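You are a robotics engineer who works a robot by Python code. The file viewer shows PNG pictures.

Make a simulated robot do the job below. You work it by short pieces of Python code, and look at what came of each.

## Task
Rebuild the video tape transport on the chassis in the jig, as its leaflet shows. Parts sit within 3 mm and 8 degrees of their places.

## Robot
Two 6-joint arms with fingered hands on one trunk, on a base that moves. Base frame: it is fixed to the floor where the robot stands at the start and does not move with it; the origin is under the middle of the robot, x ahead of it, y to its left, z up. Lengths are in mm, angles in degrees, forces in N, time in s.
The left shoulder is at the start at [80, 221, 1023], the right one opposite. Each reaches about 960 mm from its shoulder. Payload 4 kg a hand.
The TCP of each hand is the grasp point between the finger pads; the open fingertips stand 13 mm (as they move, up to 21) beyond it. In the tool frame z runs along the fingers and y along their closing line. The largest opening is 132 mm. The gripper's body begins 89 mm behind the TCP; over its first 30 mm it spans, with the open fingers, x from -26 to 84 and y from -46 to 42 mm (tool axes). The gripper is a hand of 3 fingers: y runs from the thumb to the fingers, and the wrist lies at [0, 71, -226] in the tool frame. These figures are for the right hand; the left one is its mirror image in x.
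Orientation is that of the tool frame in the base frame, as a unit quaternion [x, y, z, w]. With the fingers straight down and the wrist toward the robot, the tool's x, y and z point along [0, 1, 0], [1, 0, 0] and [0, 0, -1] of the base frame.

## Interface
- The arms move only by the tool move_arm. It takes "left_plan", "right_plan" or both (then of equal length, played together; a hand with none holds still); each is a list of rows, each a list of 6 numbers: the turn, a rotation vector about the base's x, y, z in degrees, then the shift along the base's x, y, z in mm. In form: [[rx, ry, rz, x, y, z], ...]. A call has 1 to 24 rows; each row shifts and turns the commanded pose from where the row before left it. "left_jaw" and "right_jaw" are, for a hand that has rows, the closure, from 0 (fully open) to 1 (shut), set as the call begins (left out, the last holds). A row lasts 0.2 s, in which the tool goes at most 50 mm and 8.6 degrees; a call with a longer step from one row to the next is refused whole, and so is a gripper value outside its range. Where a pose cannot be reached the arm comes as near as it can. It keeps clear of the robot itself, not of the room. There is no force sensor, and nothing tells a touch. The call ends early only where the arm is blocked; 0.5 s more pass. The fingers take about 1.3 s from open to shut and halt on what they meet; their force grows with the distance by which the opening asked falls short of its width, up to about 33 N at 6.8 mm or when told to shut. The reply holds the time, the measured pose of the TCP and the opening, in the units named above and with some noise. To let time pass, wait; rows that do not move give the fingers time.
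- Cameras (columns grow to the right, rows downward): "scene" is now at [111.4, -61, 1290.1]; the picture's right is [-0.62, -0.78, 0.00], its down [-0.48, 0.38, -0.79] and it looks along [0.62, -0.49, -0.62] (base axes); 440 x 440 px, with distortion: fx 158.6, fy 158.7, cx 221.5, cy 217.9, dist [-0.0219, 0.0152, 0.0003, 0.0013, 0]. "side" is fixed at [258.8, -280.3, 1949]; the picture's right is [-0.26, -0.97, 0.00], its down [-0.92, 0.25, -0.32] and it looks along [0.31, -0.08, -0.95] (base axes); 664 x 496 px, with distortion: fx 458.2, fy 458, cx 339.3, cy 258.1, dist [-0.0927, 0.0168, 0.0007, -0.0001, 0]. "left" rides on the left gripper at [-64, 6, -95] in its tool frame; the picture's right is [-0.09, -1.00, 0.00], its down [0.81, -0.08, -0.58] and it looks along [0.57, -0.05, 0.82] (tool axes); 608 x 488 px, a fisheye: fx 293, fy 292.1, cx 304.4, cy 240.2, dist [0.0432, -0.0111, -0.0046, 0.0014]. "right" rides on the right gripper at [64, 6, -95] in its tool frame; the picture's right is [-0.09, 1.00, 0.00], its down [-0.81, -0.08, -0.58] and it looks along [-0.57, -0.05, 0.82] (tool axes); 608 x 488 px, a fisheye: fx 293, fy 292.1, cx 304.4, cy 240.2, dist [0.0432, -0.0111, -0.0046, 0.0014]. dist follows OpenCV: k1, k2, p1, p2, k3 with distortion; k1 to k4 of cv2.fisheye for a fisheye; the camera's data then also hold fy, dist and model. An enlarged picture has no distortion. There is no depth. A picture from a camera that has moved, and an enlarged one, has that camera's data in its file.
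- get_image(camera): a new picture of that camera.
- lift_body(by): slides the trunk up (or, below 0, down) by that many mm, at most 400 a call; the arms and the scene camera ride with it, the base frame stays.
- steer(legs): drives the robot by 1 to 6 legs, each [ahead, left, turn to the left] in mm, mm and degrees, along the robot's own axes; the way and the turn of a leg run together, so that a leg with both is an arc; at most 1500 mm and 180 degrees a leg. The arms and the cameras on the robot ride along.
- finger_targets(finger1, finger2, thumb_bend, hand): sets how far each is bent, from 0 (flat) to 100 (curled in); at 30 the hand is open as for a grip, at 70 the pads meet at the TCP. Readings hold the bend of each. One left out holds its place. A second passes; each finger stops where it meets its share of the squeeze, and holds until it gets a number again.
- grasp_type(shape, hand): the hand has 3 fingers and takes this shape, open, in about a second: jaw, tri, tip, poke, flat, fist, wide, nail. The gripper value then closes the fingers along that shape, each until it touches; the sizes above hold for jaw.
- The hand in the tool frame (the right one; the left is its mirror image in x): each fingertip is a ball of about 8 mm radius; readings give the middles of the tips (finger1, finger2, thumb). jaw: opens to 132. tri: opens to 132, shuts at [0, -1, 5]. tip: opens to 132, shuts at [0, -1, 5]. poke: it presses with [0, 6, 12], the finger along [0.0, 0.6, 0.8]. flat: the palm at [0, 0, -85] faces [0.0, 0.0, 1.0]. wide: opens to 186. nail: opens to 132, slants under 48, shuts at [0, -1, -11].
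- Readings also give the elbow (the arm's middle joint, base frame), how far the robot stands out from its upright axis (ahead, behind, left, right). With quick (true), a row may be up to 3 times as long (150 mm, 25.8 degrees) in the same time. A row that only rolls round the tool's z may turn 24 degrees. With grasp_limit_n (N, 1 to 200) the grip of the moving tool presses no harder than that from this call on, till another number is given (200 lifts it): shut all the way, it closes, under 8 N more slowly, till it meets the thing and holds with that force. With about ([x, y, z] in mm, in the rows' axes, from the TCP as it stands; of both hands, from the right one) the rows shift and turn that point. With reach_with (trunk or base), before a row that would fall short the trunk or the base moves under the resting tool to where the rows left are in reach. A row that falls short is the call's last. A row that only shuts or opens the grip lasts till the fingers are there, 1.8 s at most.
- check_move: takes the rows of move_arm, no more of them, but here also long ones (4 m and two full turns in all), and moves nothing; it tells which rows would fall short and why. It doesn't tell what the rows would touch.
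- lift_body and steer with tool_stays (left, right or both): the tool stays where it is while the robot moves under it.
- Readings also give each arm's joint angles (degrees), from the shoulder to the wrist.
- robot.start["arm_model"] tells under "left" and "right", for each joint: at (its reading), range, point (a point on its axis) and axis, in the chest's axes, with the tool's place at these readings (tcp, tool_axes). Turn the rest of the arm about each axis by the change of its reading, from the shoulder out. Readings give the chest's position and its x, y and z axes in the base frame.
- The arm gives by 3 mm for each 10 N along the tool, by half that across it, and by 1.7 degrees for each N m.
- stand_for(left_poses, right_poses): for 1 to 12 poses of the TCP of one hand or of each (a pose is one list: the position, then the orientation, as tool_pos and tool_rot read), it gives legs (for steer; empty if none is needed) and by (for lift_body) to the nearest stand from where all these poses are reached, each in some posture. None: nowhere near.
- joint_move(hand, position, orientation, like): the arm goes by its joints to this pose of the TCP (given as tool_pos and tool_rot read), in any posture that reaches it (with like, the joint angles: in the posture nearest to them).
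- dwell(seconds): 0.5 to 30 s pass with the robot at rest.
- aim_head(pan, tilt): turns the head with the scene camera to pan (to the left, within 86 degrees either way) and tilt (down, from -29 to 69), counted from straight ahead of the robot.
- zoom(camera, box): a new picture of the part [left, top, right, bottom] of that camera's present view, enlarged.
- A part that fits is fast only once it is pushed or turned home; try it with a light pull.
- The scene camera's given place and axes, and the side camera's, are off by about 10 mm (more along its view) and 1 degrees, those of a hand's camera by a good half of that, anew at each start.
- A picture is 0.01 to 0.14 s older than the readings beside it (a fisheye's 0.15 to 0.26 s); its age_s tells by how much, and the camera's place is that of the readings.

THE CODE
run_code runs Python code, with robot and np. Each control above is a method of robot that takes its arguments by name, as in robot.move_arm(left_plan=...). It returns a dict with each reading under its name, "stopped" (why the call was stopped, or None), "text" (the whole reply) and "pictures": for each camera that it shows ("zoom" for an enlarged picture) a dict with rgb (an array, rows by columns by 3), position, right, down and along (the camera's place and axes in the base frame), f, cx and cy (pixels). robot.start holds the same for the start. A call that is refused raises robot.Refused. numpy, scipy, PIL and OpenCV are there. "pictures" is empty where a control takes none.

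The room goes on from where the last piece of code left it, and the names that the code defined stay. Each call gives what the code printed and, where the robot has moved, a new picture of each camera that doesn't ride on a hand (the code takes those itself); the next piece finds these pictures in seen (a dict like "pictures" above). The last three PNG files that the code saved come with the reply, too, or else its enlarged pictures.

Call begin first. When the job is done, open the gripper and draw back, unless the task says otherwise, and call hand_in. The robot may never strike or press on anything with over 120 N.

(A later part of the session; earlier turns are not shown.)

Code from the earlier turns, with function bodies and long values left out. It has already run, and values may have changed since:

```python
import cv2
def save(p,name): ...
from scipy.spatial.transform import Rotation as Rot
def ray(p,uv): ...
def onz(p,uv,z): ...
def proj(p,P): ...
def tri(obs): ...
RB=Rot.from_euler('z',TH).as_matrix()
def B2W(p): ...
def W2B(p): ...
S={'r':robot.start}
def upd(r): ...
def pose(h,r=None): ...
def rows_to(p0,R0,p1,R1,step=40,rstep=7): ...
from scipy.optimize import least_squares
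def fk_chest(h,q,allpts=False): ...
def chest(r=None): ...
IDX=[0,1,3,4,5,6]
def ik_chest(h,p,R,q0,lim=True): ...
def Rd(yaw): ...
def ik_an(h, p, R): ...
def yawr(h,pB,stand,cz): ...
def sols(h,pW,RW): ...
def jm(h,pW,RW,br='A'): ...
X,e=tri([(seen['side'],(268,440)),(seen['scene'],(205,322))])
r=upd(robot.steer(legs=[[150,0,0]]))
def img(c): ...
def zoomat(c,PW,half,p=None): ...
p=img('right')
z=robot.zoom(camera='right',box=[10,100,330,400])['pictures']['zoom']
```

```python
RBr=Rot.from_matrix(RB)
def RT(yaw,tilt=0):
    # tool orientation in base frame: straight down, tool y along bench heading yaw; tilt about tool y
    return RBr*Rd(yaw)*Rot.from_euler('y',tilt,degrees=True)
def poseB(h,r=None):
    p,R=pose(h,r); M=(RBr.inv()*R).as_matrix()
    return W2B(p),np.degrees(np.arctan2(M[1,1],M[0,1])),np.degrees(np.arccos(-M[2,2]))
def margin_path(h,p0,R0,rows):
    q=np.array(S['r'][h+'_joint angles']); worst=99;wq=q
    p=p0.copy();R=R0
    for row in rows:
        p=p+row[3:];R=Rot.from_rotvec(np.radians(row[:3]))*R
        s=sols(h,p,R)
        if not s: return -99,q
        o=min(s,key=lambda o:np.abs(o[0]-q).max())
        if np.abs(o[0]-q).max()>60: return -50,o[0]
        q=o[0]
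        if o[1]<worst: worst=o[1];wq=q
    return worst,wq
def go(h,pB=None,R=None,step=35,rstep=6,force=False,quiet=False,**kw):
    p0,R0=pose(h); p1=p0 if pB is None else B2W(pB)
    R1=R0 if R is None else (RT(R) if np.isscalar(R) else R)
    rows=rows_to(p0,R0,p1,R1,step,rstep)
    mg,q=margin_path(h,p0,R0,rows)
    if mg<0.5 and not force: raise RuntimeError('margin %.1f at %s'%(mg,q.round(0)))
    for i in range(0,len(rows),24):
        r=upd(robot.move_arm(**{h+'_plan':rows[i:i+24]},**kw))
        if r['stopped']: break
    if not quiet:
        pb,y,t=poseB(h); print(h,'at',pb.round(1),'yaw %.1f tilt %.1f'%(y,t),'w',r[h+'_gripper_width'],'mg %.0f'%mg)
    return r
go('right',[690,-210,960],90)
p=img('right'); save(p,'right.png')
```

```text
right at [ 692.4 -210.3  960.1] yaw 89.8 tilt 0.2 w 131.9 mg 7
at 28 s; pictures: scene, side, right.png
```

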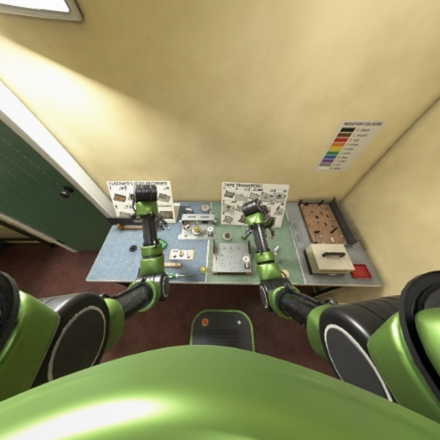

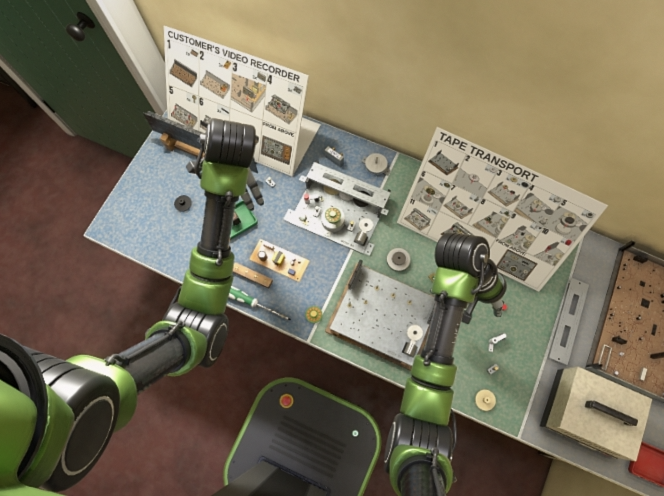

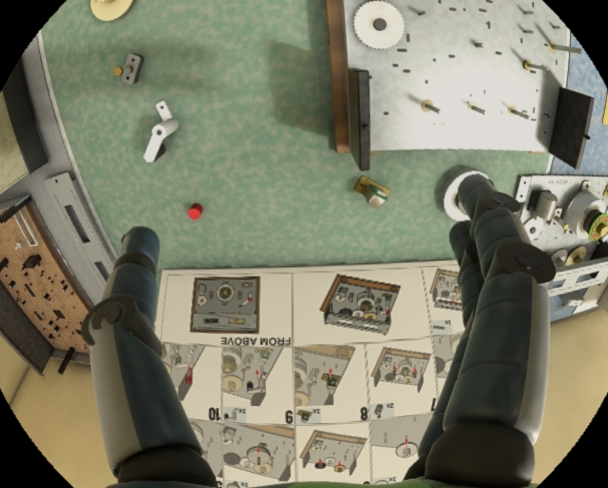

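```python
def zb(c,box,name=None,flip=True):
    z=robot.zoom(camera=c,box=[float(x) for x in box])['pictures']['zoom']
    if name: save(z['rgb'][::-1,::-1] if flip else z['rgb'],name)
    return z
z=zb('right',[178,256,280,358],'a.png'); print(z['f'])
z=zb('right',[308,252,410,354],'b.png')
z=zb('right',[290,325,440,440],'c.png')
```

```text
1527.3
at 28 s; pictures: a.png, b.png, c.png
```

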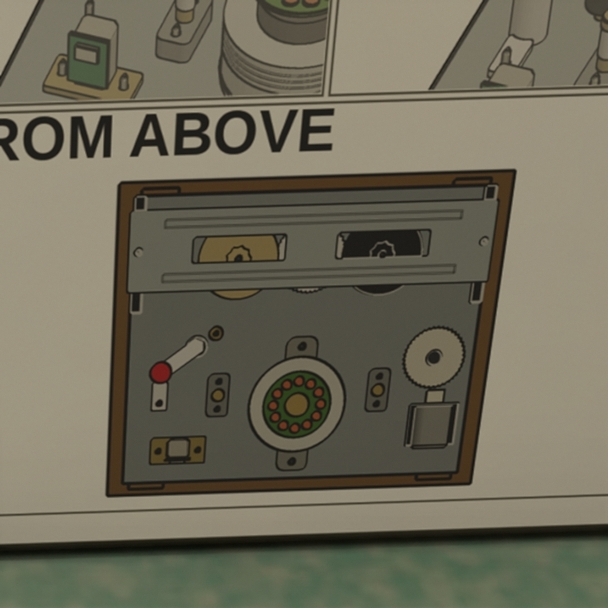

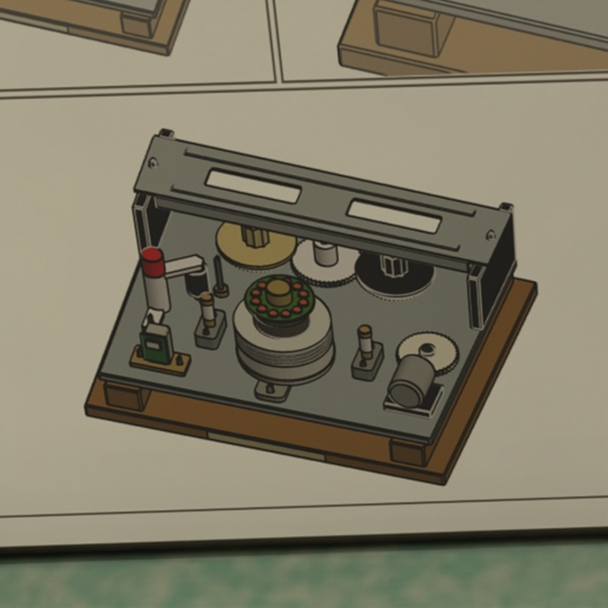

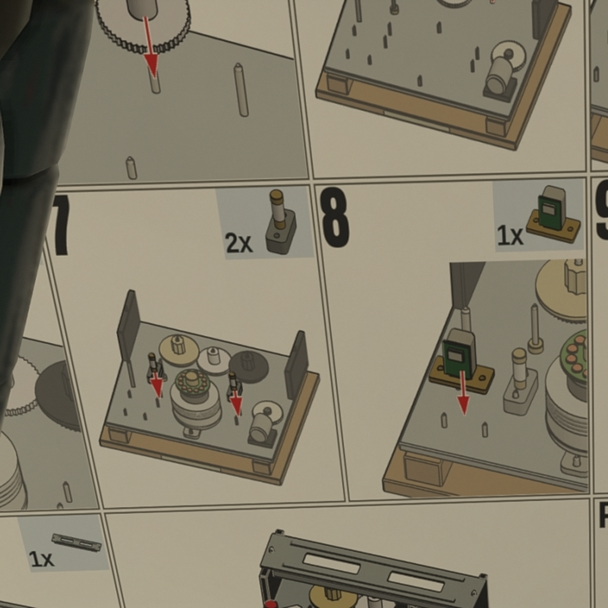

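```python
z=zb('right',[170,330,300,435],'a.png')
z=zb('right',[280,385,430,488],'b.png')
z=zb('right',[180,385,310,488],'c.png')
```

```text
at 28 s; pictures: a.png, b.png, c.png
```

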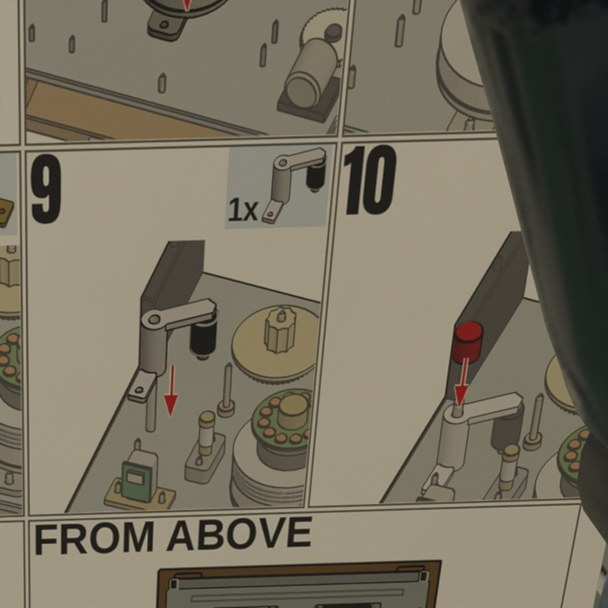

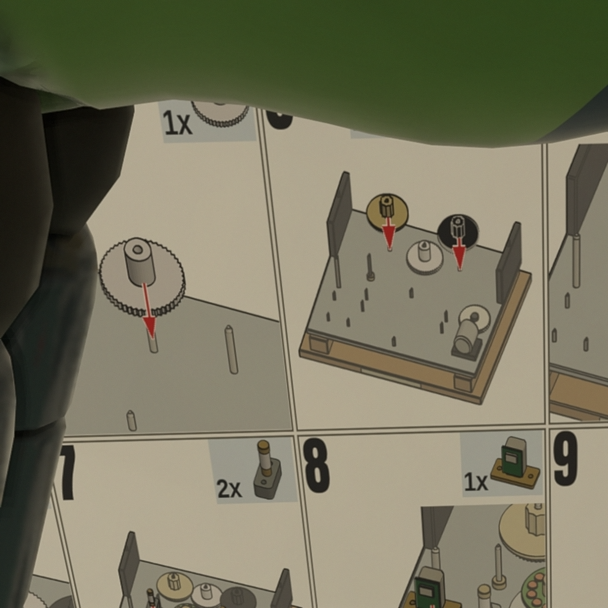

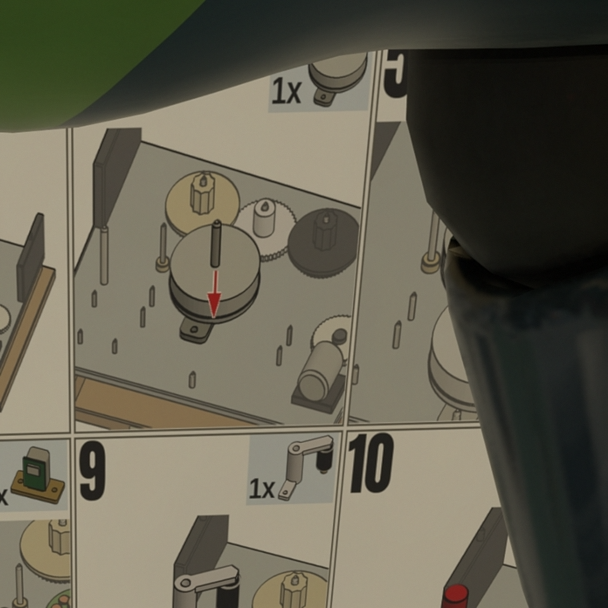

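```python
import time, pickle
def RT2(yaw,ty=0,tx=0): return RT(yaw,ty)*Rot.from_euler('x',tx,degrees=True)
def snap(h,box=None):
    t0=time.time()
    r=robot.get_image(camera=h) if box is None else robot.zoom(camera=h,box=[float(x) for x in box])
    p=dict(r['pictures'][h if box is None else 'zoom'])
    return p,r
p,r=snap('right',[154,30,454,330]); print(r.keys()); print(r['text']); print(repr(p['position'].tolist()),p['right'].tolist(),p['f'],p['cx'],p['cy'])
save(p,'a.png')
for i in range(4):
    r=upd(robot.dwell(seconds=0.5)); print(r['right_tool_pos'],r['right_tool_rot'],r['right_joint angles']); p=img('right'); print('   ',p['position'].tolist(),p['along'].tolist())
```

```text
dict_keys(['stopped', 'text', '1.53 times; it has an f, cx and cy of its own', 'pictures'])
1.53 times; it has an f, cx and cy of its own
[356.8, -559.1, 1056.6] [0.7091, 0.705, -0.0006] 449.7 304.8 440.2
[399.4, -603.4, 960.0] [0.34, 0.94, 0.001, -0.002] [-9.5, 14.1, 0.0, 92.0, -41.8, -108.8, -93.1]
    [356.8, -559.2, 1056.5] [0.4019, -0.4043, -0.8215]
[399.4, -603.4, 960.1] [0.34, 0.94, 0.001, -0.002] [-9.5, 14.1, 0.0, 92.1, -41.8, -108.8, -93.1]
    [356.7, -559.1, 1056.6] [0.4021, -0.4042, -0.8215]
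[399.3, -603.4, 960.1] [0.34, 0.94, 0.001, -0.002] [-9.5, 14.1, 0.0, 92.1, -41.8, -108.8, -93.1]
    [356.7, -559.1, 1056.6] [0.4021, -0.4042, -0.8215]
[399.3, -603.4, 960.1] [0.34, 0.94, 0.001, -0.002] [-9.5, 14.1, 0.0, 92.0, -41.8, -108.8, -93.1]
    [356.7, -559.1, 1056.6] [0.4021, -0.4042, -0.8215]
at 30 s; pictures: scene, side, a.png
```

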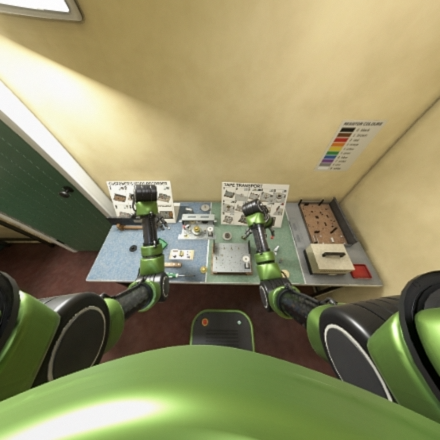

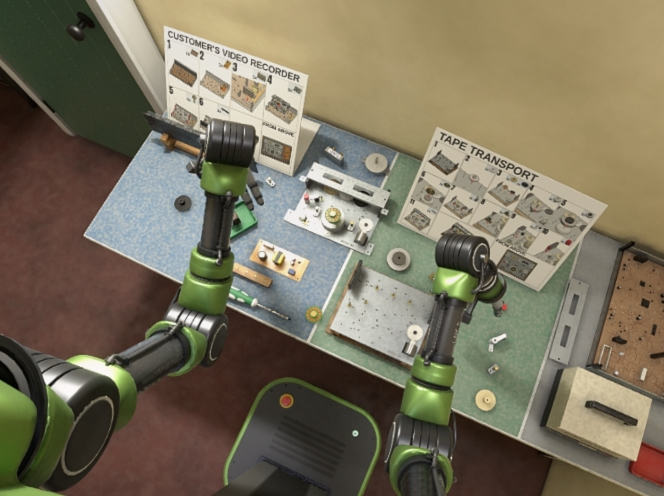

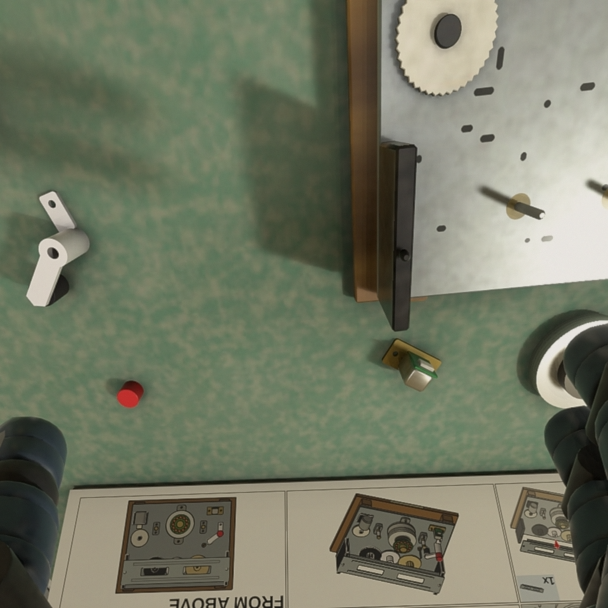

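```python
def settle(t=0.5): return upd(robot.dwell(seconds=t))
def calviews(h,ctr,plan):
    out=[]
    for (yaw,ty,tx,z,dx,dy) in plan:
        R=RT2(yaw,ty,tx); 
        # place so that the camera looks at ctr 15 deg off vertical
        sg=1 if h=='right' else -1
        off=W2B(R.apply([64*sg,6,-95])); look=W2B(R.apply([-0.3*sg,0,0.95]))
        zc=z+off[2]; cam=np.array([ctr[0]+dx,ctr[1]+dy,750])-look*((750-zc)/look[2])
        pB=cam-off
        try: go(h,pB,R)
        except RuntimeError as e: print('skip',yaw,ty,tx,z,e); continue
        settle()
        p,_=snap(h,[144,10,464,330]); p['tool']=pose(h); p['q']=S['r'][h+'_joint angles']; out.append(p)
    return out
plan=[(90,0,0,950,0,0),(90,0,0,890,0,20),(90,-15,0,900,0,0),(90,12,0,900,0,0),(110,0,15,900,0,0),(110,0,-15,900,0,0),(130,0,0,890,0,0),(130,0,0,970,20,0),(160,0,0,900,0,0),(155,-15,0,900,0,0),(150,15,0,900,0,0),(120,-20,0,930,0,0),(65,0,0,880,0,-10),(100,0,0,920,-30,-30)]
CV={'right':calviews('right',(690,-290),plan)}
print(len(CV['right']))
```

```text
right at [ 661.2 -294.9  949.5] yaw 90.3 tilt 0.3 w 131.9 mg 9
right at [ 679.2 -276.4  889.8] yaw 90.0 tilt 0.2 w 131.9 mg 17
right at [ 632.7 -295.9  900.9] yaw 90.0 tilt 14.9 w 131.9 mg 23
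right at [ 709.8 -296.1  900. ] yaw 90.0 tilt 11.9 w 131.9 mg 16
right at [ 663.7 -263.7  901.3] yaw 109.8 tilt 14.9 w 131.9 mg 18
right at [ 691.9 -338.8  900.6] yaw 110.1 tilt 15.2 w 131.9 mg 32
right at [ 685.3 -300.4  889.8] yaw 129.7 tilt 0.3 w 131.9 mg 34
right at [ 685.3 -318.3  969.1] yaw 130.3 tilt 0.4 w 131.9 mg 33
right at [ 692.  -305.5  900.2] yaw 159.9 tilt 0.3 w 131.9 mg 5
skip 155 -15 0 900 margin -3.2 at [  23.    0.    0.   98.   12.  -57. -175.]
right at [ 707.2 -268.3  901.6] yaw 149.9 tilt 14.8 w 131.9 mg 13
right at [ 608.7 -343.7  929.4] yaw 120.2 tilt 19.9 w 131.9 mg 28
right at [ 681.1 -302.1  881.1] yaw 64.9 tilt 0.3 w 131.9 mg 9
right at [ 641.  -328.9  918.9] yaw 99.9 tilt 0.4 w 131.9 mg 12
13
at 57 s; pictures: scene, side, 087_zoom.png, 090_zoom.png, 093_zoom.png
```

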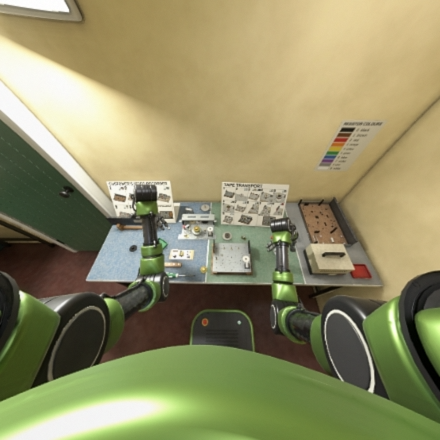

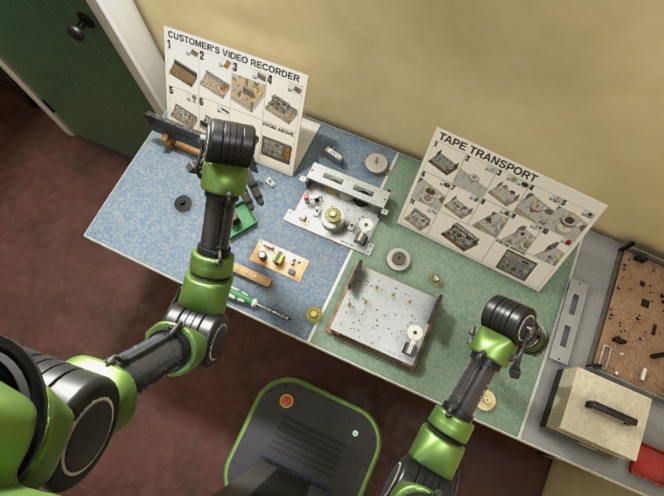

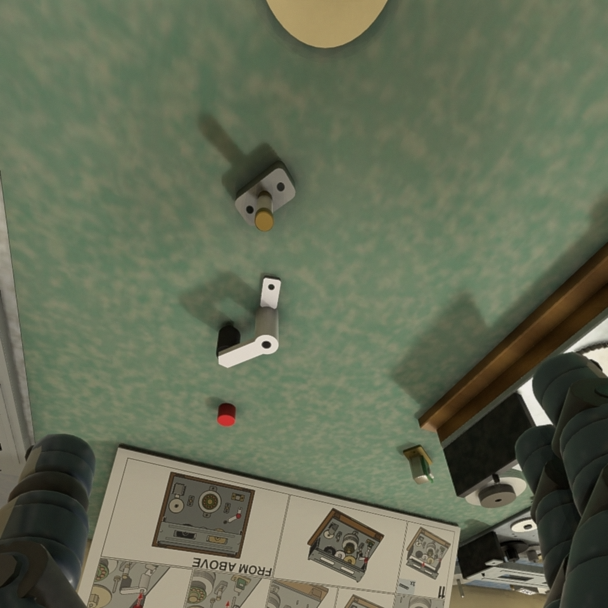

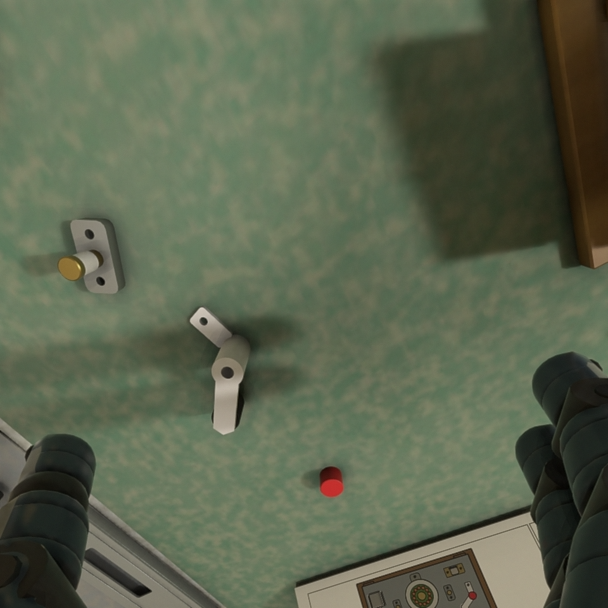

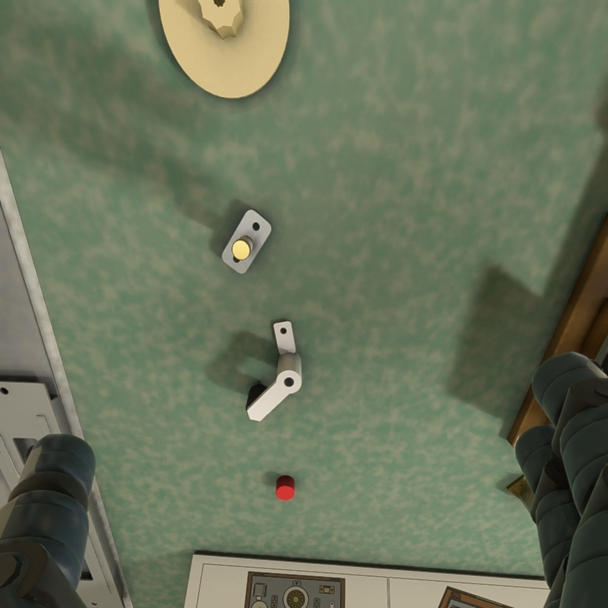

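```python
CAL={'right':np.zeros(9),'left':np.zeros(9)}
def corr(p,h,x=None):
    x=CAL[h] if x is None else x
    M=np.stack([p['right'],p['down'],p['along']],1); U,_,Vt=np.linalg.svd(M); M=U@Vt
    q=dict(p); q['position']=np.array(p['position'])+M@x[3:6]
    M2=M@Rot.from_rotvec(np.radians(x[:3])).as_matrix()
    q['right'],q['down'],q['along']=M2.T
    q['f']=p['f']*(1+x[6]); q['fy']=p.get('fy',p['f'])*(1+x[6]+x[7]); q['raw']=p
    return q
def projf(p,P):
    if p.get('model'): return proj(p,P)
    P=np.array(P,float)-p['position']; z=P@p['along']
    return np.stack([p['f']*(P@p['right'])/z+p['cx'],p.get('fy',p['f'])*(P@p['down'])/z+p['cy']],-1)
def ortho(p,c,half,res,z=None,src=None):
    n=int(round(2*half/res)); g=(np.arange(n)-(n-1)/2)*res
    A=c[0]-g[:,None]+0*g[None,:]; L=c[1]-g[None,:]+0*g[:,None]
    P=B2W(np.stack([A,L,np.full_like(A,c[2] if z is None else z)],-1).reshape(-1,3))
    uv=projf(p,P).reshape(n,n,2).astype(np.float32)
    uv[((P-p['position'])@p['along']).reshape(n,n)<=0]=-1
    return cv2.remap(p['rgb'] if src is None else src,uv[...,0],uv[...,1],cv2.INTER_CUBIC)
def tex(im):
    f=im.astype(np.float32)+4; t=np.log(f[...,0]/f[...,1]) if TEXM=='g' else np.log(f[...,0]/f[...,2])
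    return cv2.GaussianBlur(t,(0,0),1.2)-cv2.GaussianBlur(t,(0,0),10)
def matmask(im):
    f=im.astype(np.float32)
    if TEXM=='g': return (f[...,1]>f[...,0]*0.97)&(f[...,1]>f[...,2]*1.08)&(f[...,1]>55)
    return (f[...,2]>f[...,0]*0.98)&(f[...,1]>60)
def tracks(h,views,c,half,z0,search,res=0.4,ps=32,ref=0,step=40,thr=.7):
    cs=[corr(p,h) for p in views]; O=[ortho(p,(c[0],c[1],z0),half,res) for p in cs]; T=[tex(o) for o in O]; Mk=[matmask(o) for o in O]
    n=O[0].shape[0]; s=int(search/res); obs=[];P0=[]
    for i in range(ps+s,n-ps-s,step):
        for j in range(ps+s,n-ps-s,step):
            rf=next((k for k in [ref]+list(range(len(O))) if Mk[k][i-ps:i+ps+1,j-ps:j+ps+1].mean()>.995),None)
            if rf is None: continue
            t=T[rf][i-ps:i+ps+1,j-ps:j+ps+1]; tr=[]
            for k in range(len(O)):
                m=cv2.matchTemplate(T[k][i-ps-s:i+ps+s+1,j-ps-s:j+ps+s+1],t,cv2.TM_CCOEFF_NORMED)
                _,mx,_,(x,y)=cv2.minMaxLoc(m)
                if mx<thr or x in(0,2*s) or y in(0,2*s): continue
                if Mk[k][i+y-s-ps:i+y-s+ps+1,j+x-s-ps:j+x-s+ps+1].mean()<.99: continue
                dx=.5*(m[y,x-1]-m[y,x+1])/(m[y,x-1]-2*m[y,x]+m[y,x+1]);dy=.5*(m[y-1,x]-m[y+1,x])/(m[y-1,x]-2*m[y,x]+m[y+1,x])
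                PB=np.array([c[0]-(i+y+dy-s-(n-1)/2)*res,c[1]-(j+x+dx-s-(n-1)/2)*res,z0])
                tr.append((k,projf(cs[k],B2W(PB))))
            if len(tr)>=3:
                obs+=[(len(P0),k,uv[0],uv[1]) for k,uv in tr];P0.append(1)
    return np.array(obs),O
def ba(h,views,obs,z0,free=6,verbose=True,pl=True):
    pid=obs[:,0].astype(int);vid=obs[:,1].astype(int)
    def pts(x):
        cal=np.zeros(9);cal[:free]=x[:free];z,gx,gy=x[free:free+3];P=np.zeros((len(obs),3))
        for k,p in enumerate(views):
            m=vid==k
            if not m.any(): continue
            q=corr(p,h,cal);d=((obs[m,2]-q['cx'])/q['f'])[:,None]*q['right']+((obs[m,3]-q['cy'])/q['fy'])[:,None]*q['down']+q['along']
            d=W2B(d);o=W2B(q['position']);nn=np.array([-gx,-gy,1]) if pl else np.array([0,0,1.]);c0=np.array([CC[0],CC[1],z])
            P[m]=o+d*(((c0-o)@nn)/(d@nn))[:,None]
        return P
    def f(x):
        P=pts(x)[:,:2];cnt=np.bincount(pid);mean=np.stack([np.bincount(pid,P[:,i])/cnt for i in range(2)],1)
        return (P-mean[pid]).ravel()
    s=least_squares(f,np.r_[CAL[h][:free],z0,0,0],loss='soft_l1',f_scale=.3,x_scale=np.r_[[1]*6,[.01]*(free-6),1,.01,.01])
    e=s.fun.reshape(-1,2)
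    if verbose:
        print('x',s.x.round(4).tolist(),'rms',np.sqrt((e**2).mean()).round(3),'n',len(obs))
        print(' per view',[(e[vid==k].mean(0).round(2).tolist(),int((vid==k).sum())) for k in range(len(views))])
    return s.x
TEXM='g';CC=(690,-290);z0=750
for it,srch in enumerate([22,5,3]):
    obs,O=tracks('right',CV['right'],CC,130,z0,srch,thr=.6 if it==0 else .75)
    x=ba('right',CV['right'],obs,z0); CAL['right'][:6]=x[:6]; z0=x[6]
x=ba('right',CV['right'],obs,z0,free=7);x=ba('right',CV['right'],obs,z0,free=8)
save(np.vstack([np.hstack([cv2.resize(o,(300,300)) for o in O[i:i+4]]) for i in (0,4,8)]),'a.png')
```

```text
x [-0.586, 0.1961, 1.1003, -0.7589, -5.1889, 4.565, 781.1443, 0.0072, 0.0023] rms 0.686 n 1641
 per view [([-0.62, -0.86], 121), ([0.19, 0.53], 128), ([-0.11, -0.31], 131), ([-0.47, 0.13], 132), ([0.08, -1.59], 126), ([0.04, -0.26], 126), ([0.02, 1.22], 124), ([0.41, 1.77], 131), ([-0.19, -0.33], 134), ([0.45, -0.41], 121), ([-0.14, -0.35], 124), ([0.31, -0.63], 113), ([0.09, 0.92], 130)]
x [-0.5364, 0.265, 0.941, -0.8902, -5.0679, 4.5135, 780.9909, 0.0068, 0.0006] rms 0.7 n 2110
 per view [([-0.62, -0.88], 170), ([0.29, 0.51], 159), ([-0.08, -0.25], 167), ([-0.49, 0.15], 167), ([0.15, -1.53], 161), ([-0.03, -0.22], 167), ([0.01, 1.26], 155), ([0.43, 1.6], 173), ([-0.19, -0.38], 159), ([0.43, -0.42], 155), ([-0.23, -0.37], 171), ([0.39, -0.65], 131), ([0.07, 0.98], 175)]
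x [-0.6163, 0.234, 1.0598, -0.8474, -5.6286, 5.6756, 781.0851, 0.009, 0.0031] rms 0.642 n 2032
 per view [([-0.5, -0.78], 165), ([0.19, 0.68], 159), ([-0.1, -0.21], 169), ([-0.41, 0.2], 169), ([0.14, -1.38], 161), ([0.03, -0.23], 164), ([-0.0, 1.24], 137), ([0.46, 1.54], 120), ([-0.21, -0.29], 157), ([0.43, -0.22], 156), ([-0.18, -0.29], 171), ([0.37, -0.68], 129), ([0.04, 0.82], 175)]
x [-0.4101, 0.3203, 1.1452, -1.2157, -4.9906, 2.3177, 0.0219, 781.0754, 0.007, 0.0051] rms 0.627 n 2032
 per view [([-0.36, -0.71], 165), ([0.14, 0.76], 159), ([-0.12, -0.21], 169), ([-0.36, 0.19], 169), ([0.08, -1.29], 161), ([0.06, -0.31], 164), ([-0.08, 1.21], 137), ([0.64, 1.72], 120), ([-0.27, -0.33], 157), ([0.4, -0.19], 156), ([-0.15, -0.2], 171), ([0.36, -0.8], 129), ([-0.08, 0.6], 175)]
x [-0.4088, 0.3211, 1.1474, -1.2203, -4.9911, 2.3882, 0.022, -0.0004, 781.0674, 0.0072, 0.005] rms 0.627 n 2032
 per view [([-0.36, -0.71], 165), ([0.15, 0.77], 159), ([-0.12, -0.2], 169), ([-0.36, 0.19], 169), ([0.08, -1.29], 161), ([0.06, -0.31], 164), ([-0.08, 1.22], 137), ([0.64, 1.71], 120), ([-0.26, -0.33], 157), ([0.4, -0.19], 156), ([-0.15, -0.21], 171), ([0.37, -0.8], 129), ([-0.08, 0.59], 175)]
at 57 s; pictures: a.png
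```

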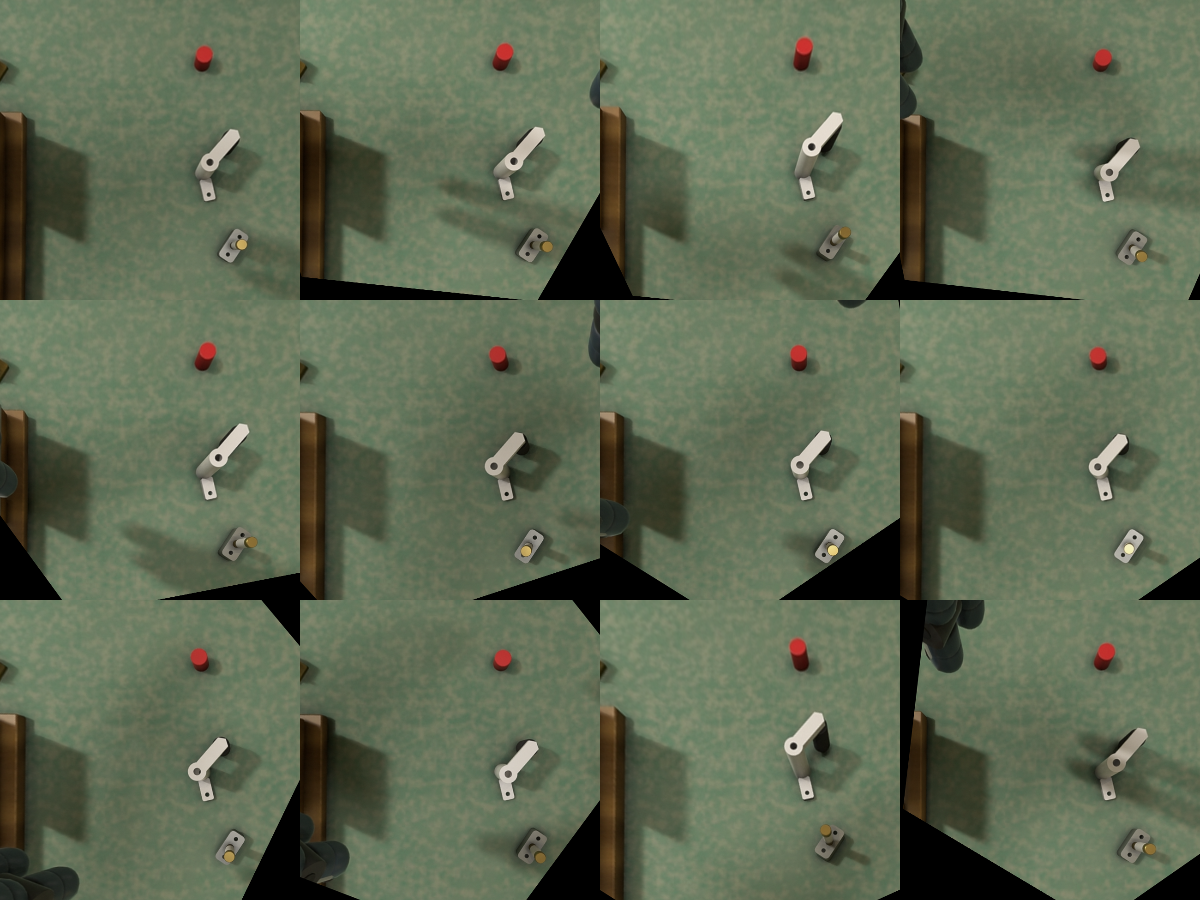

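```python
def adj(q,d):
    # shift camera pose by small rot d[:3] (deg, bench axes, about camera) and d[3:] (mm, bench)
    q=dict(q); R=Rot.from_rotvec(np.radians(B2W(d[:3]))).as_matrix()
    for k in('right','down','along'): q[k]=R@q[k]
    q['position']=q['position']+B2W(d[3:]); return q
def ba2(h,views,obs,z0,free=6,sr=.15,st=.7):
    pid=obs[:,0].astype(int);vid=obs[:,1].astype(int);nv=len(views);cnt=np.bincount(pid)
    def f(x):
        cal=np.zeros(9);cal[:free]=x[:free];z=x[free];D=x[free+1:].reshape(nv,6);P=np.zeros((len(obs),2))
        for k,p in enumerate(views):
            m=vid==k
            q=adj(corr(p,h,cal),D[k]);d=((obs[m,2]-q['cx'])/q['f'])[:,None]*q['right']+((obs[m,3]-q['cy'])/q['fy'])[:,None]*q['down']+q['along']
            d=W2B(d);o=W2B(q['position']);P[m]=(o+d*((z-o[2])/d[:,2])[:,None])[:,:2]
        mean=np.stack([np.bincount(pid,P[:,i])/cnt for i in range(2)],1)
        e=(P-mean[pid]).ravel()/.15
        e=np.sign(e)*np.sqrt(2*(np.sqrt(1+e*e)-1))
        return np.r_[e,(D/[sr,sr,sr,st,st,st]).ravel()]
    s=least_squares(f,np.r_[CAL[h][:free],z0,np.zeros(6*nv)],x_scale='jac',max_nfev=30)
    print('cal',s.x[:free+1].round(4).tolist(),'rms',(np.sqrt((s.fun[:2*len(obs)]**2).mean())*.15).round(3))
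    cov=np.linalg.inv(s.jac.T@s.jac); print('sd',np.sqrt(np.diag(cov))[:free+1].round(4).tolist())
    return s.x[:free+1],s.x[free+1:].reshape(nv,6)
x,D=ba2('right',CV['right'],obs,781)
x7,D7=ba2('right',CV['right'],obs,781,free=8)
qp=np.array([-9.5,14.1,0,92,-41.8,-108.8,-93.1])
for d,p in zip(D,CV['right']):
    print(d.round(2),(np.array(p['q'])-qp)[IDX].round(0));qp=np.array(p['q'])
```

```text
cal [-0.2943, 0.4611, 0.5807, -1.011, -3.1672, 2.6393, 782.2769] rms 0.049
sd [0.0447, 0.1033, 0.134, 0.4914, 0.9501, 1.9702, 1.1388]
cal [-0.2479, 0.4728, 0.5724, -1.0582, -3.0616, 2.5187, 0.0011, -0.0003, 782.4372] rms 0.048
sd [0.0476, 0.1033, 0.134, 0.4915, 0.9614, 1.9708, 0.001, 0.0003, 1.1402]
[ 0.06 -0.01  0.05  0.8   0.35 -0.29] [10. -6.  6.  1.  7. -8.]
[ 0.04  0.04  0.08 -0.56 -0.75  0.22] [ -2.   2. -13.   1.   6.   9.]
[ 0.03 -0.04  0.01  0.17  0.01 -0.06] [  3. -16.  19.   0.  11.   6.]
[ 0.02  0.07  0.04  0.35 -0.29  0.46] [ -0.  29. -36.  -1. -15. -12.]
[-0.02 -0.03 -0.05 -0.39  1.54  0.44] [-12. -21.  25. -13.  14.  -0.]
[ 0.08  0.   -0.04 -0.25  0.04  0.21] [ 24.  12.  -8.  34.   2. -25.]
[-0.07 -0.07 -0.09 -0.48 -0.86  0.1 ] [-10. -10.   8.  -9.  14.  -6.]
[-0.01 -0.05 -0.02  0.07 -0.82 -1.58] [  2.   1.  12.   3. -10.  -9.]
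[-0.03 -0.05  0.02 -0.    0.61  0.25] [  2.  -3.  -8.  18.  20. -28.]
[ 0.03  0.04  0.02 -0.51  0.2   1.43] [-14.   7. -10. -26. -11.  21.]
[ 0.01 -0.04  0.02  0.72  0.53  0.04] [ 25. -23.  29.  20.  11.  16.]
[ 0.07  0.06 -0.01 -0.26  0.27 -0.35] [-18.  29. -38. -24. -46.  57.]
[-0.07 -0.04 -0.04  0.34 -0.81 -0.88] [  4. -12.  22.   1.  17. -36.]
at 57 s; pictures: none, as the robot has not moved
```

```python
x,D=ba2('right',CV['right'],obs,781,sr=.05,st=.7); CAL['right'][:6]=x[:6]; ZT=x[6]; obsR=obs
print(D.std(0))
def calviews(h,ctr,plan,zt=782):
    out=[]
    for (yaw,ty,tx,z,dx,dy) in plan:
        R=RT2(yaw,ty,tx); sg=1 if h=='right' else -1
        off=W2B(R.apply([64*sg,6,-95])); look=W2B(R.apply([-0.3*sg,0,0.95]))
        zc=z+off[2]; cam=np.array([ctr[0]+dx,ctr[1]+dy,zt])-look*((zt-zc)/look[2])
        pB=cam-off
        try: go(h,pB,R)
        except RuntimeError as e: print('skip',yaw,ty,tx,z,e); continue
        settle()
        p,_=snap(h,[144,10,464,330]); p['tool']=pose(h); p['q']=S['r'][h+'_joint angles']; out.append(p)
    return out
plan=[(-110,0,0,970,0,0),(-95,0,0,900,0,-20),(-90,15,0,910,0,0),(-95,-12,0,910,0,0),(-110,0,15,910,0,0),(-110,0,-15,910,0,0),(-130,0,0,900,0,0),(-130,0,0,970,20,0),(-155,0,0,910,0,0),(-150,-15,0,910,0,0),(-120,20,0,930,0,0),(-75,0,0,900,0,10),(-100,0,0,920,-20,-30),(-115,0,0,950,0,-60)]
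CV['left']=calviews('left',(620,520),plan)
save(np.hstack([CV['left'][0]['rgb'],CV['left'][-1]['rgb']]),'a.png')
```

```text
cal [-0.2838, 0.4684, 0.5619, -1.0634, -3.2777, 2.8639, 782.2058] rms 0.049
sd [0.0199, 0.0507, 0.0637, 0.4591, 0.9477, 1.9682, 1.1374]
[0.04 0.04 0.04 0.46 0.69 0.68]
left at [598.1 534.6 969. ] yaw -110.3 tilt 0.3 w 131.7 mg 22
left at [617.4 506.4 898.8] yaw -94.7 tilt 0.5 w 131.7 mg 34
left at [577.5 527.  910.9] yaw -89.8 tilt 15.2 w 131.7 mg 43
left at [640.3 522.5 910.4] yaw -94.9 tilt 12.2 w 131.7 mg 34
left at [603.2 495.2 910.5] yaw -109.9 tilt 15.1 w 131.7 mg 37
left at [626.9 561.7 909.2] yaw -110.0 tilt 15.3 w 131.7 mg 23
left at [622.2 526.5 900.5] yaw -129.8 tilt 0.1 w 131.7 mg 9
left at [621.6 541.1 968.3] yaw -130.4 tilt 0.3 w 131.7 mg 5
skip -155 0 0 910 margin -50.0 at [  38.    8.    0.   95. -177.   63.   -4.]
skip -150 -15 0 910 margin -6.7 at [  26.    7.    0.   92.  -16.  -59. -179.]
left at [562.3 560.8 930. ] yaw -119.9 tilt 20.1 w 131.7 mg 3
left at [615.7 535.8 901.7] yaw -75.1 tilt 0.2 w 131.7 mg 13
left at [590.8 497.7 921. ] yaw -99.7 tilt 0.3 w 131.7 mg 33
left at [606.  474.4 948.1] yaw -115.1 tilt 0.1 w 131.7 mg 29
at 83 s; pictures: scene, side, a.png
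```

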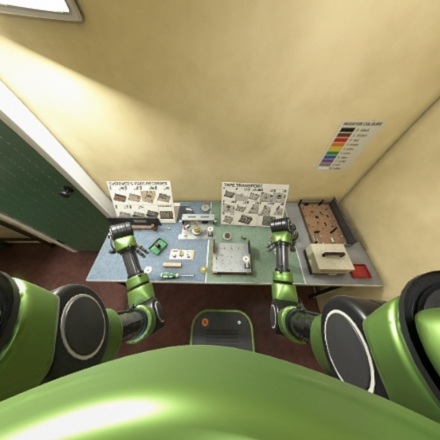

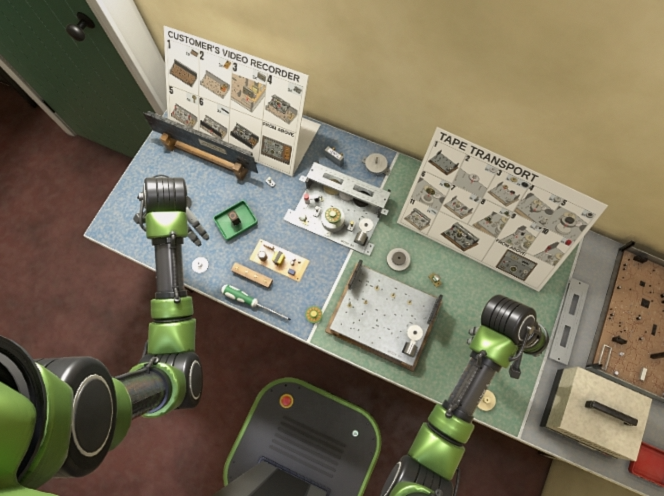

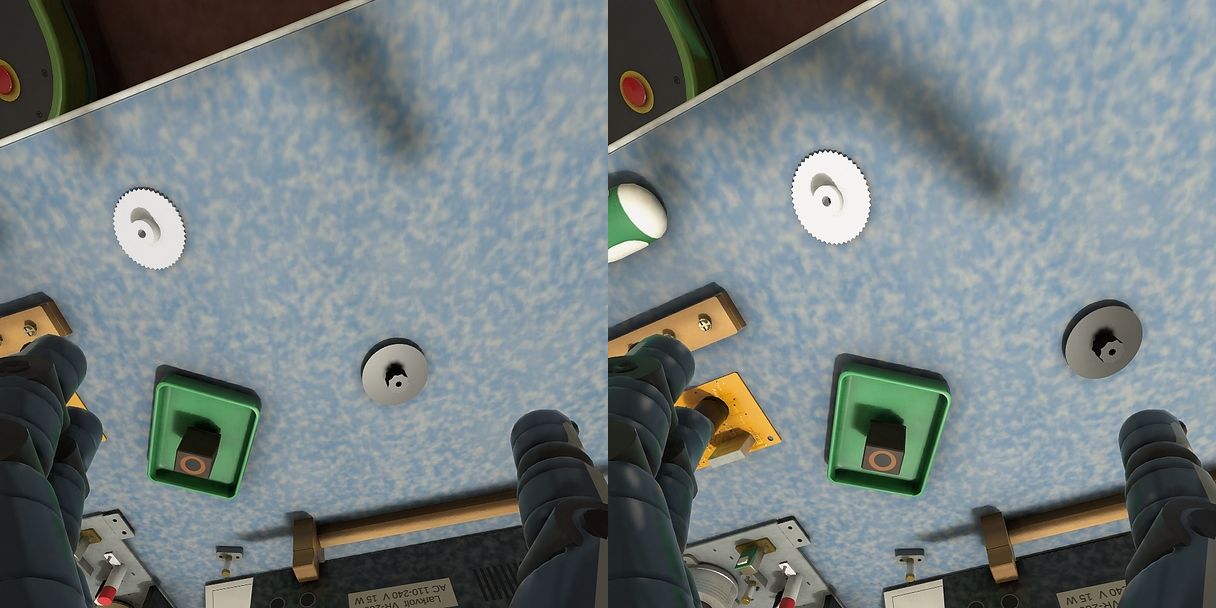

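```python
TEXM='b';CC=(620,520);z0=782
for it,srch in enumerate([14,4]):
    obs,O=tracks('left',CV['left'],CC,120,z0,srch,thr=.6 if it==0 else .75)
    x=ba('left',CV['left'],obs,z0); CAL['left'][:6]=x[:6]; z0=x[6]
x,D=ba2('left',CV['left'],obs,z0,sr=.05,st=.7); CAL['left'][:6]=x[:6]; obsL=obs
print(D.round(2))
save(np.vstack([np.hstack([cv2.resize(o,(300,300)) for o in O[i:i+4]]) for i in (0,4,8)]),'a.png')
```

```text
x [0.8695, -0.1826, -0.503, 0.9229, 10.1617, -6.9402, 780.9208, -0.0056, 0.0037] rms 0.482 n 857
 per view [([-0.15, 0.18], 82), ([0.82, 0.87], 66), ([0.01, 0.46], 82), ([-0.42, 0.5], 49), ([-0.5, -0.39], 72), ([-0.12, -0.01], 64), ([-0.1, 0.48], 58), ([0.86, 0.08], 74), ([-0.17, -0.85], 82), ([-0.12, -0.61], 70), ([0.22, -0.21], 77), ([-0.37, -0.12], 81)]
x [0.8673, -0.1801, -0.5151, 0.9355, 10.1093, -6.9359, 780.9, -0.0067, 0.0042] rms 0.491 n 1078
 per view [([-0.12, 0.17], 104), ([0.8, 0.86], 84), ([-0.01, 0.45], 101), ([-0.46, 0.57], 65), ([-0.51, -0.4], 94), ([-0.1, -0.03], 81), ([-0.11, 0.49], 74), ([0.9, 0.08], 91), ([-0.16, -0.85], 103), ([-0.12, -0.64], 84), ([0.22, -0.21], 97), ([-0.37, -0.14], 100)]
cal [0.3315, -0.5899, 0.2182, 0.6855, 7.4391, -5.3235, 781.6706] rms 0.024
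sd [0.0339, 0.079, 0.0823, 0.7346, 1.1039, 1.8758, 1.1969]
[[ 0.01 -0.04  0.03 -0.29 -0.14 -0.02]
 [ 0.01  0.06  0.   -0.7  -0.81  0.09]
 [ 0.02  0.02 -0.01  0.45 -0.7  -0.46]
 [-0.02  0.    0.03  0.6  -0.42 -1.17]
 [ 0.   -0.02 -0.09  0.55  0.45  0.43]
 [-0.02 -0.04 -0.02 -0.06 -0.01  0.41]
 [ 0.01  0.01 -0.09  0.81 -0.75  0.03]
 [ 0.03  0.01  0.04 -0.83 -0.29  0.17]
 [-0.06 -0.05  0.04  0.01  0.98  0.16]
 [-0.03 -0.04  0.12 -0.17  0.18  0.75]
 [-0.    0.02 -0.01 -0.26  0.84 -0.41]
 [ 0.05  0.07 -0.03 -0.11  0.67 -0.01]]
at 83 s; pictures: a.png
```

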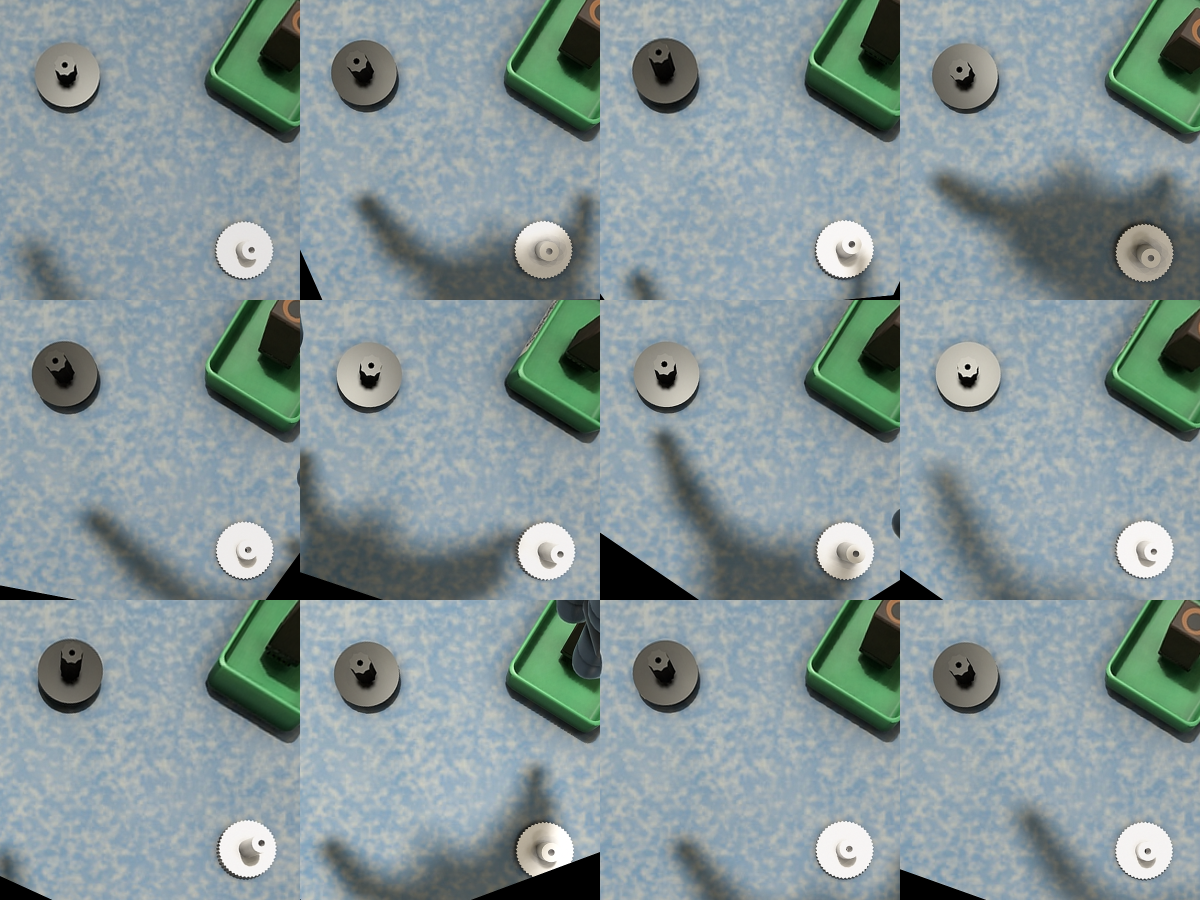

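```python
ZT=782.0
VL=[adj(corr(p,'left'),d) for p,d in zip(CV['left'],D)]
x,DR=ba2('right',CV['right'],obsR,782,sr=.05,st=.7)
VR=[adj(corr(p,'right'),d) for p,d in zip(CV['right'],DR)]
from scipy.ndimage import map_coordinates
def circ(c,r,n=60,a0=0,a1=360):
    t=np.radians(np.linspace(a0,a1,n,endpoint=False)); 
    P=np.stack([c[0]+r*np.cos(t),c[1]+r*np.sin(t),np.full(n,float(c[2]))],1); T=np.stack([-np.sin(t),np.cos(t),0*t],1)
    return P,T
def seg(p,q,n=20):
    p=np.array(p,float);q=np.array(q,float);t=(np.arange(n)+.5)/n
    return p+t[:,None]*(q-p),np.tile((q-p)/np.linalg.norm(q-p),(n,1))
def cat(*cs): return np.vstack([c[0] for c in cs]),np.vstack([c[1] for c in cs])
def pB(v,P): return projf(v,B2W(P))
def edges(v,P,T,sr,pol=0,mn=3):
    uv=pB(v,P); t=pB(v,P+T*.05)-uv; scale=np.linalg.norm(t,axis=1)/.05; t/=np.linalg.norm(t,axis=1,keepdims=True)
    nn=np.stack([t[:,1],-t[:,0]],1)
    out=pB(v,P+np.cross(T,[0,0,1.])*.05)-uv; sg=np.sign((out*nn).sum(1)); sg[sg==0]=1; nn*=sg[:,None]   # outward for ccw curves
    if 'sm' not in v: v['sm']=cv2.GaussianBlur(v['rgb'].astype(np.float32),(0,0),.9)
    im=v['sm']; R=max(2.,sr*np.median(scale)); s=np.arange(-R,R+.01,.25)
    Q=uv[:,None,:]+s[None,:,None]*nn[:,None,:]
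    prof=sum(np.stack([map_coordinates(im[...,c],[Q[...,1]+k*t[:,None,1],Q[...,0]+k*t[:,None,0]],order=1,mode='nearest') for c in range(3)],-1) for k in(-1,0,1))/3
    g=(prof[:,4:]-prof[:,:-4]); s2=s[2:-2]
    G=np.linalg.norm(g,axis=2)/1.73 if pol==0 else pol*g.mean(2)
    Gw=G*(1-.4*(s2/R)**2)
    i=np.clip(Gw.argmax(1),1,len(s2)-2); k=np.arange(len(P)); a,b,c=G[k,i-1],G[k,i],G[k,i+1]
    den=a-2*b+c; d=np.where(den<-1e-6,.5*(a-c)/np.where(den<-1e-6,den,-1),0).clip(-1,1)
    H,Wd=im.shape[:2]
    ok=(b>mn)&(i>1)&(i<len(s2)-2)&(uv[:,0]>3)&(uv[:,0]<Wd-4)&(uv[:,1]>3)&(uv[:,1]<H-4)
    return uv+(s2[i]+d*.25)[:,None]*nn,nn,ok,np.median(scale)
def fit(views,fun,x0,sr=(1.5,.7,.4),pol=0,mn=3,prior=None,verbose=True):
    x=np.array(x0,float)
    for s in sr:
        E=[edges(v,*fun(x,v),s,pol,mn) for v in views]
        def f(y):
            r=[(((pB(v,fun(y,v)[0])-e[0])*e[1]).sum(1)/e[3])[e[2]] for v,e in zip(views,E)]
            if prior is not None: r.append((y-np.array(x0))/np.array(prior)*.1)
            return np.concatenate(r)
        o=least_squares(f,x,loss='cauchy',f_scale=max(.08,s/5)); x=o.x
    if verbose: print('fit',x.round(2).tolist(),'med %.3f inl %.2f n %d'%(np.median(abs(o.fun)),(abs(o.fun)<.2).mean(),len(o.fun)))
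    return x
def crop(v,c,half,curves=[],n=400,flip=True):
    # view of the picture around bench point c, half mm wide, curves drawn as dots
    uv=pB(v,np.array(c,float)); sc=v['f']/((B2W(c)-v['position'])@v['along']); k=n/(2*half*sc)
    sg=-1 if flip else 1
    M=np.array([[sg*k,0,n/2-sg*k*uv[0]],[0,sg*k,n/2-sg*k*uv[1]]])
    im=cv2.warpAffine(v['rgb'],M,(n,n),flags=cv2.INTER_CUBIC)
    cols=[(255,0,0),(0,255,0),(255,0,255),(0,200,255),(255,160,0)]
    for i,cu in enumerate(curves):
        P=cu[0] if isinstance(cu,tuple) else np.atleast_2d(cu)
        for q in np.atleast_2d(pB(v,P))@M[:,:2].T+M[:,2]:
            if np.isfinite(q).all() and abs(q).max()<1e4: cv2.circle(im,(int(q[0]*8),int(q[1]*8)),8,cols[i%5],-1,cv2.LINE_AA,3)
    return im
def og(v,c,half,n=600,step=10):
    im=ortho(v,c,half,2*half/n).copy(); k=n/(2*half)
    for a in np.arange(np.ceil((c[0]-half)/step)*step,c[0]+half,step):
        y=int(round((n-1)/2-(a-c[0])*k)); cv2.line(im,(0,y),(8,y),(255,0,0),1); cv2.putText(im,'%d'%a,(9,y+4),0,.35,(255,0,0),1)
        for l in np.arange(np.ceil((c[1]-half)/step)*step,c[1]+half,step): cv2.circle(im,(int(round((n-1)/2-(l-c[1])*k)),y),1,(255,0,0),-1)
    for l in np.arange(np.ceil((c[1]-half)/step)*step,c[1]+half,step):
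        x=int(round((n-1)/2-(l-c[1])*k)); cv2.line(im,(x,0),(x,8),(255,0,0),1); cv2.putText(im,'%d'%l,(x-12,20),0,.35,(255,0,0),1)
    return im
def o2b(i,j,c,half,n=300): return np.array([c[0]-(j-(n-1)/2)*2*half/n,c[1]-(i-(n-1)/2)*2*half/n,c[2]])
def triB(obs):
    X,e=tri([(v,uv) for v,uv in obs]); return W2B(X),e
c=(620,520,z0)
g0,e=triB([(VL[k],pB(VL[k],o2b(i,j,c,120))) for k,(i,j) in {0:(251,250),3:(251,259),8:(261,243),4:(248,250)}.items()]);print(g0,e)
b0,e=triB([(VL[k],pB(VL[k],o2b(i,j,c,120))) for k,(i,j) in {0:(66,65),2:(59,52),8:(72,53),4:(55,60)}.items()]);print(b0,e)
fc=lambda x,v:circ(x[:3],x[3])
g=fit(VL,fc,np.r_[g0,2.3],pol=1); b=fit(VL,fc,np.r_[b0,2.3],pol=1)
g2=fit(VL,fc,np.r_[g[:2],786,23],sr=(3,1.5,1),pol=-1); b2=fit(VL,fc,np.r_[b[:2],788,26],sr=(3,1.5,.6))
g3=fit(VL,fc,np.r_[g[:3],7],sr=(1.5,.7,.4))
save(np.vstack([np.hstack([crop(VL[k],g[:3],32,[fc(g,0),fc(g2,0),fc(g3,0)]) for k in(1,8,3)]),np.hstack([crop(VL[k],b[:3],35,[fc(b,0),fc(b2,0)]) for k in(2,8,6)])]),'a.png')
```

```text
cal [-0.2838, 0.4684, 0.5619, -1.0633, -3.2777, 2.8638, 782.2058] rms 0.049
sd [0.0199, 0.0507, 0.0637, 0.4591, 0.9477, 1.9682, 1.1373]
[539.13 446.02 801.41] [0.8, 0.8, 0.37, 0.75]
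[675.52 584.31 804.11] [0.47, 0.39, 0.53, 0.24]
fit [539.73, 446.71, 799.7, 2.28] med 0.046 inl 0.97 n 720
fit [677.4, 582.9, 803.78, 1.94] med 0.050 inl 0.98 n 720
fit [539.77, 446.67, 785.19, 21.99] med 0.129 inl 0.72 n 704
fit [677.42, 582.93, 789.14, 25.06] med 0.040 inl 0.94 n 709
fit [539.71, 446.81, 799.8, 6.99] med 0.047 inl 0.90 n 452
at 83 s; pictures: a.png
```

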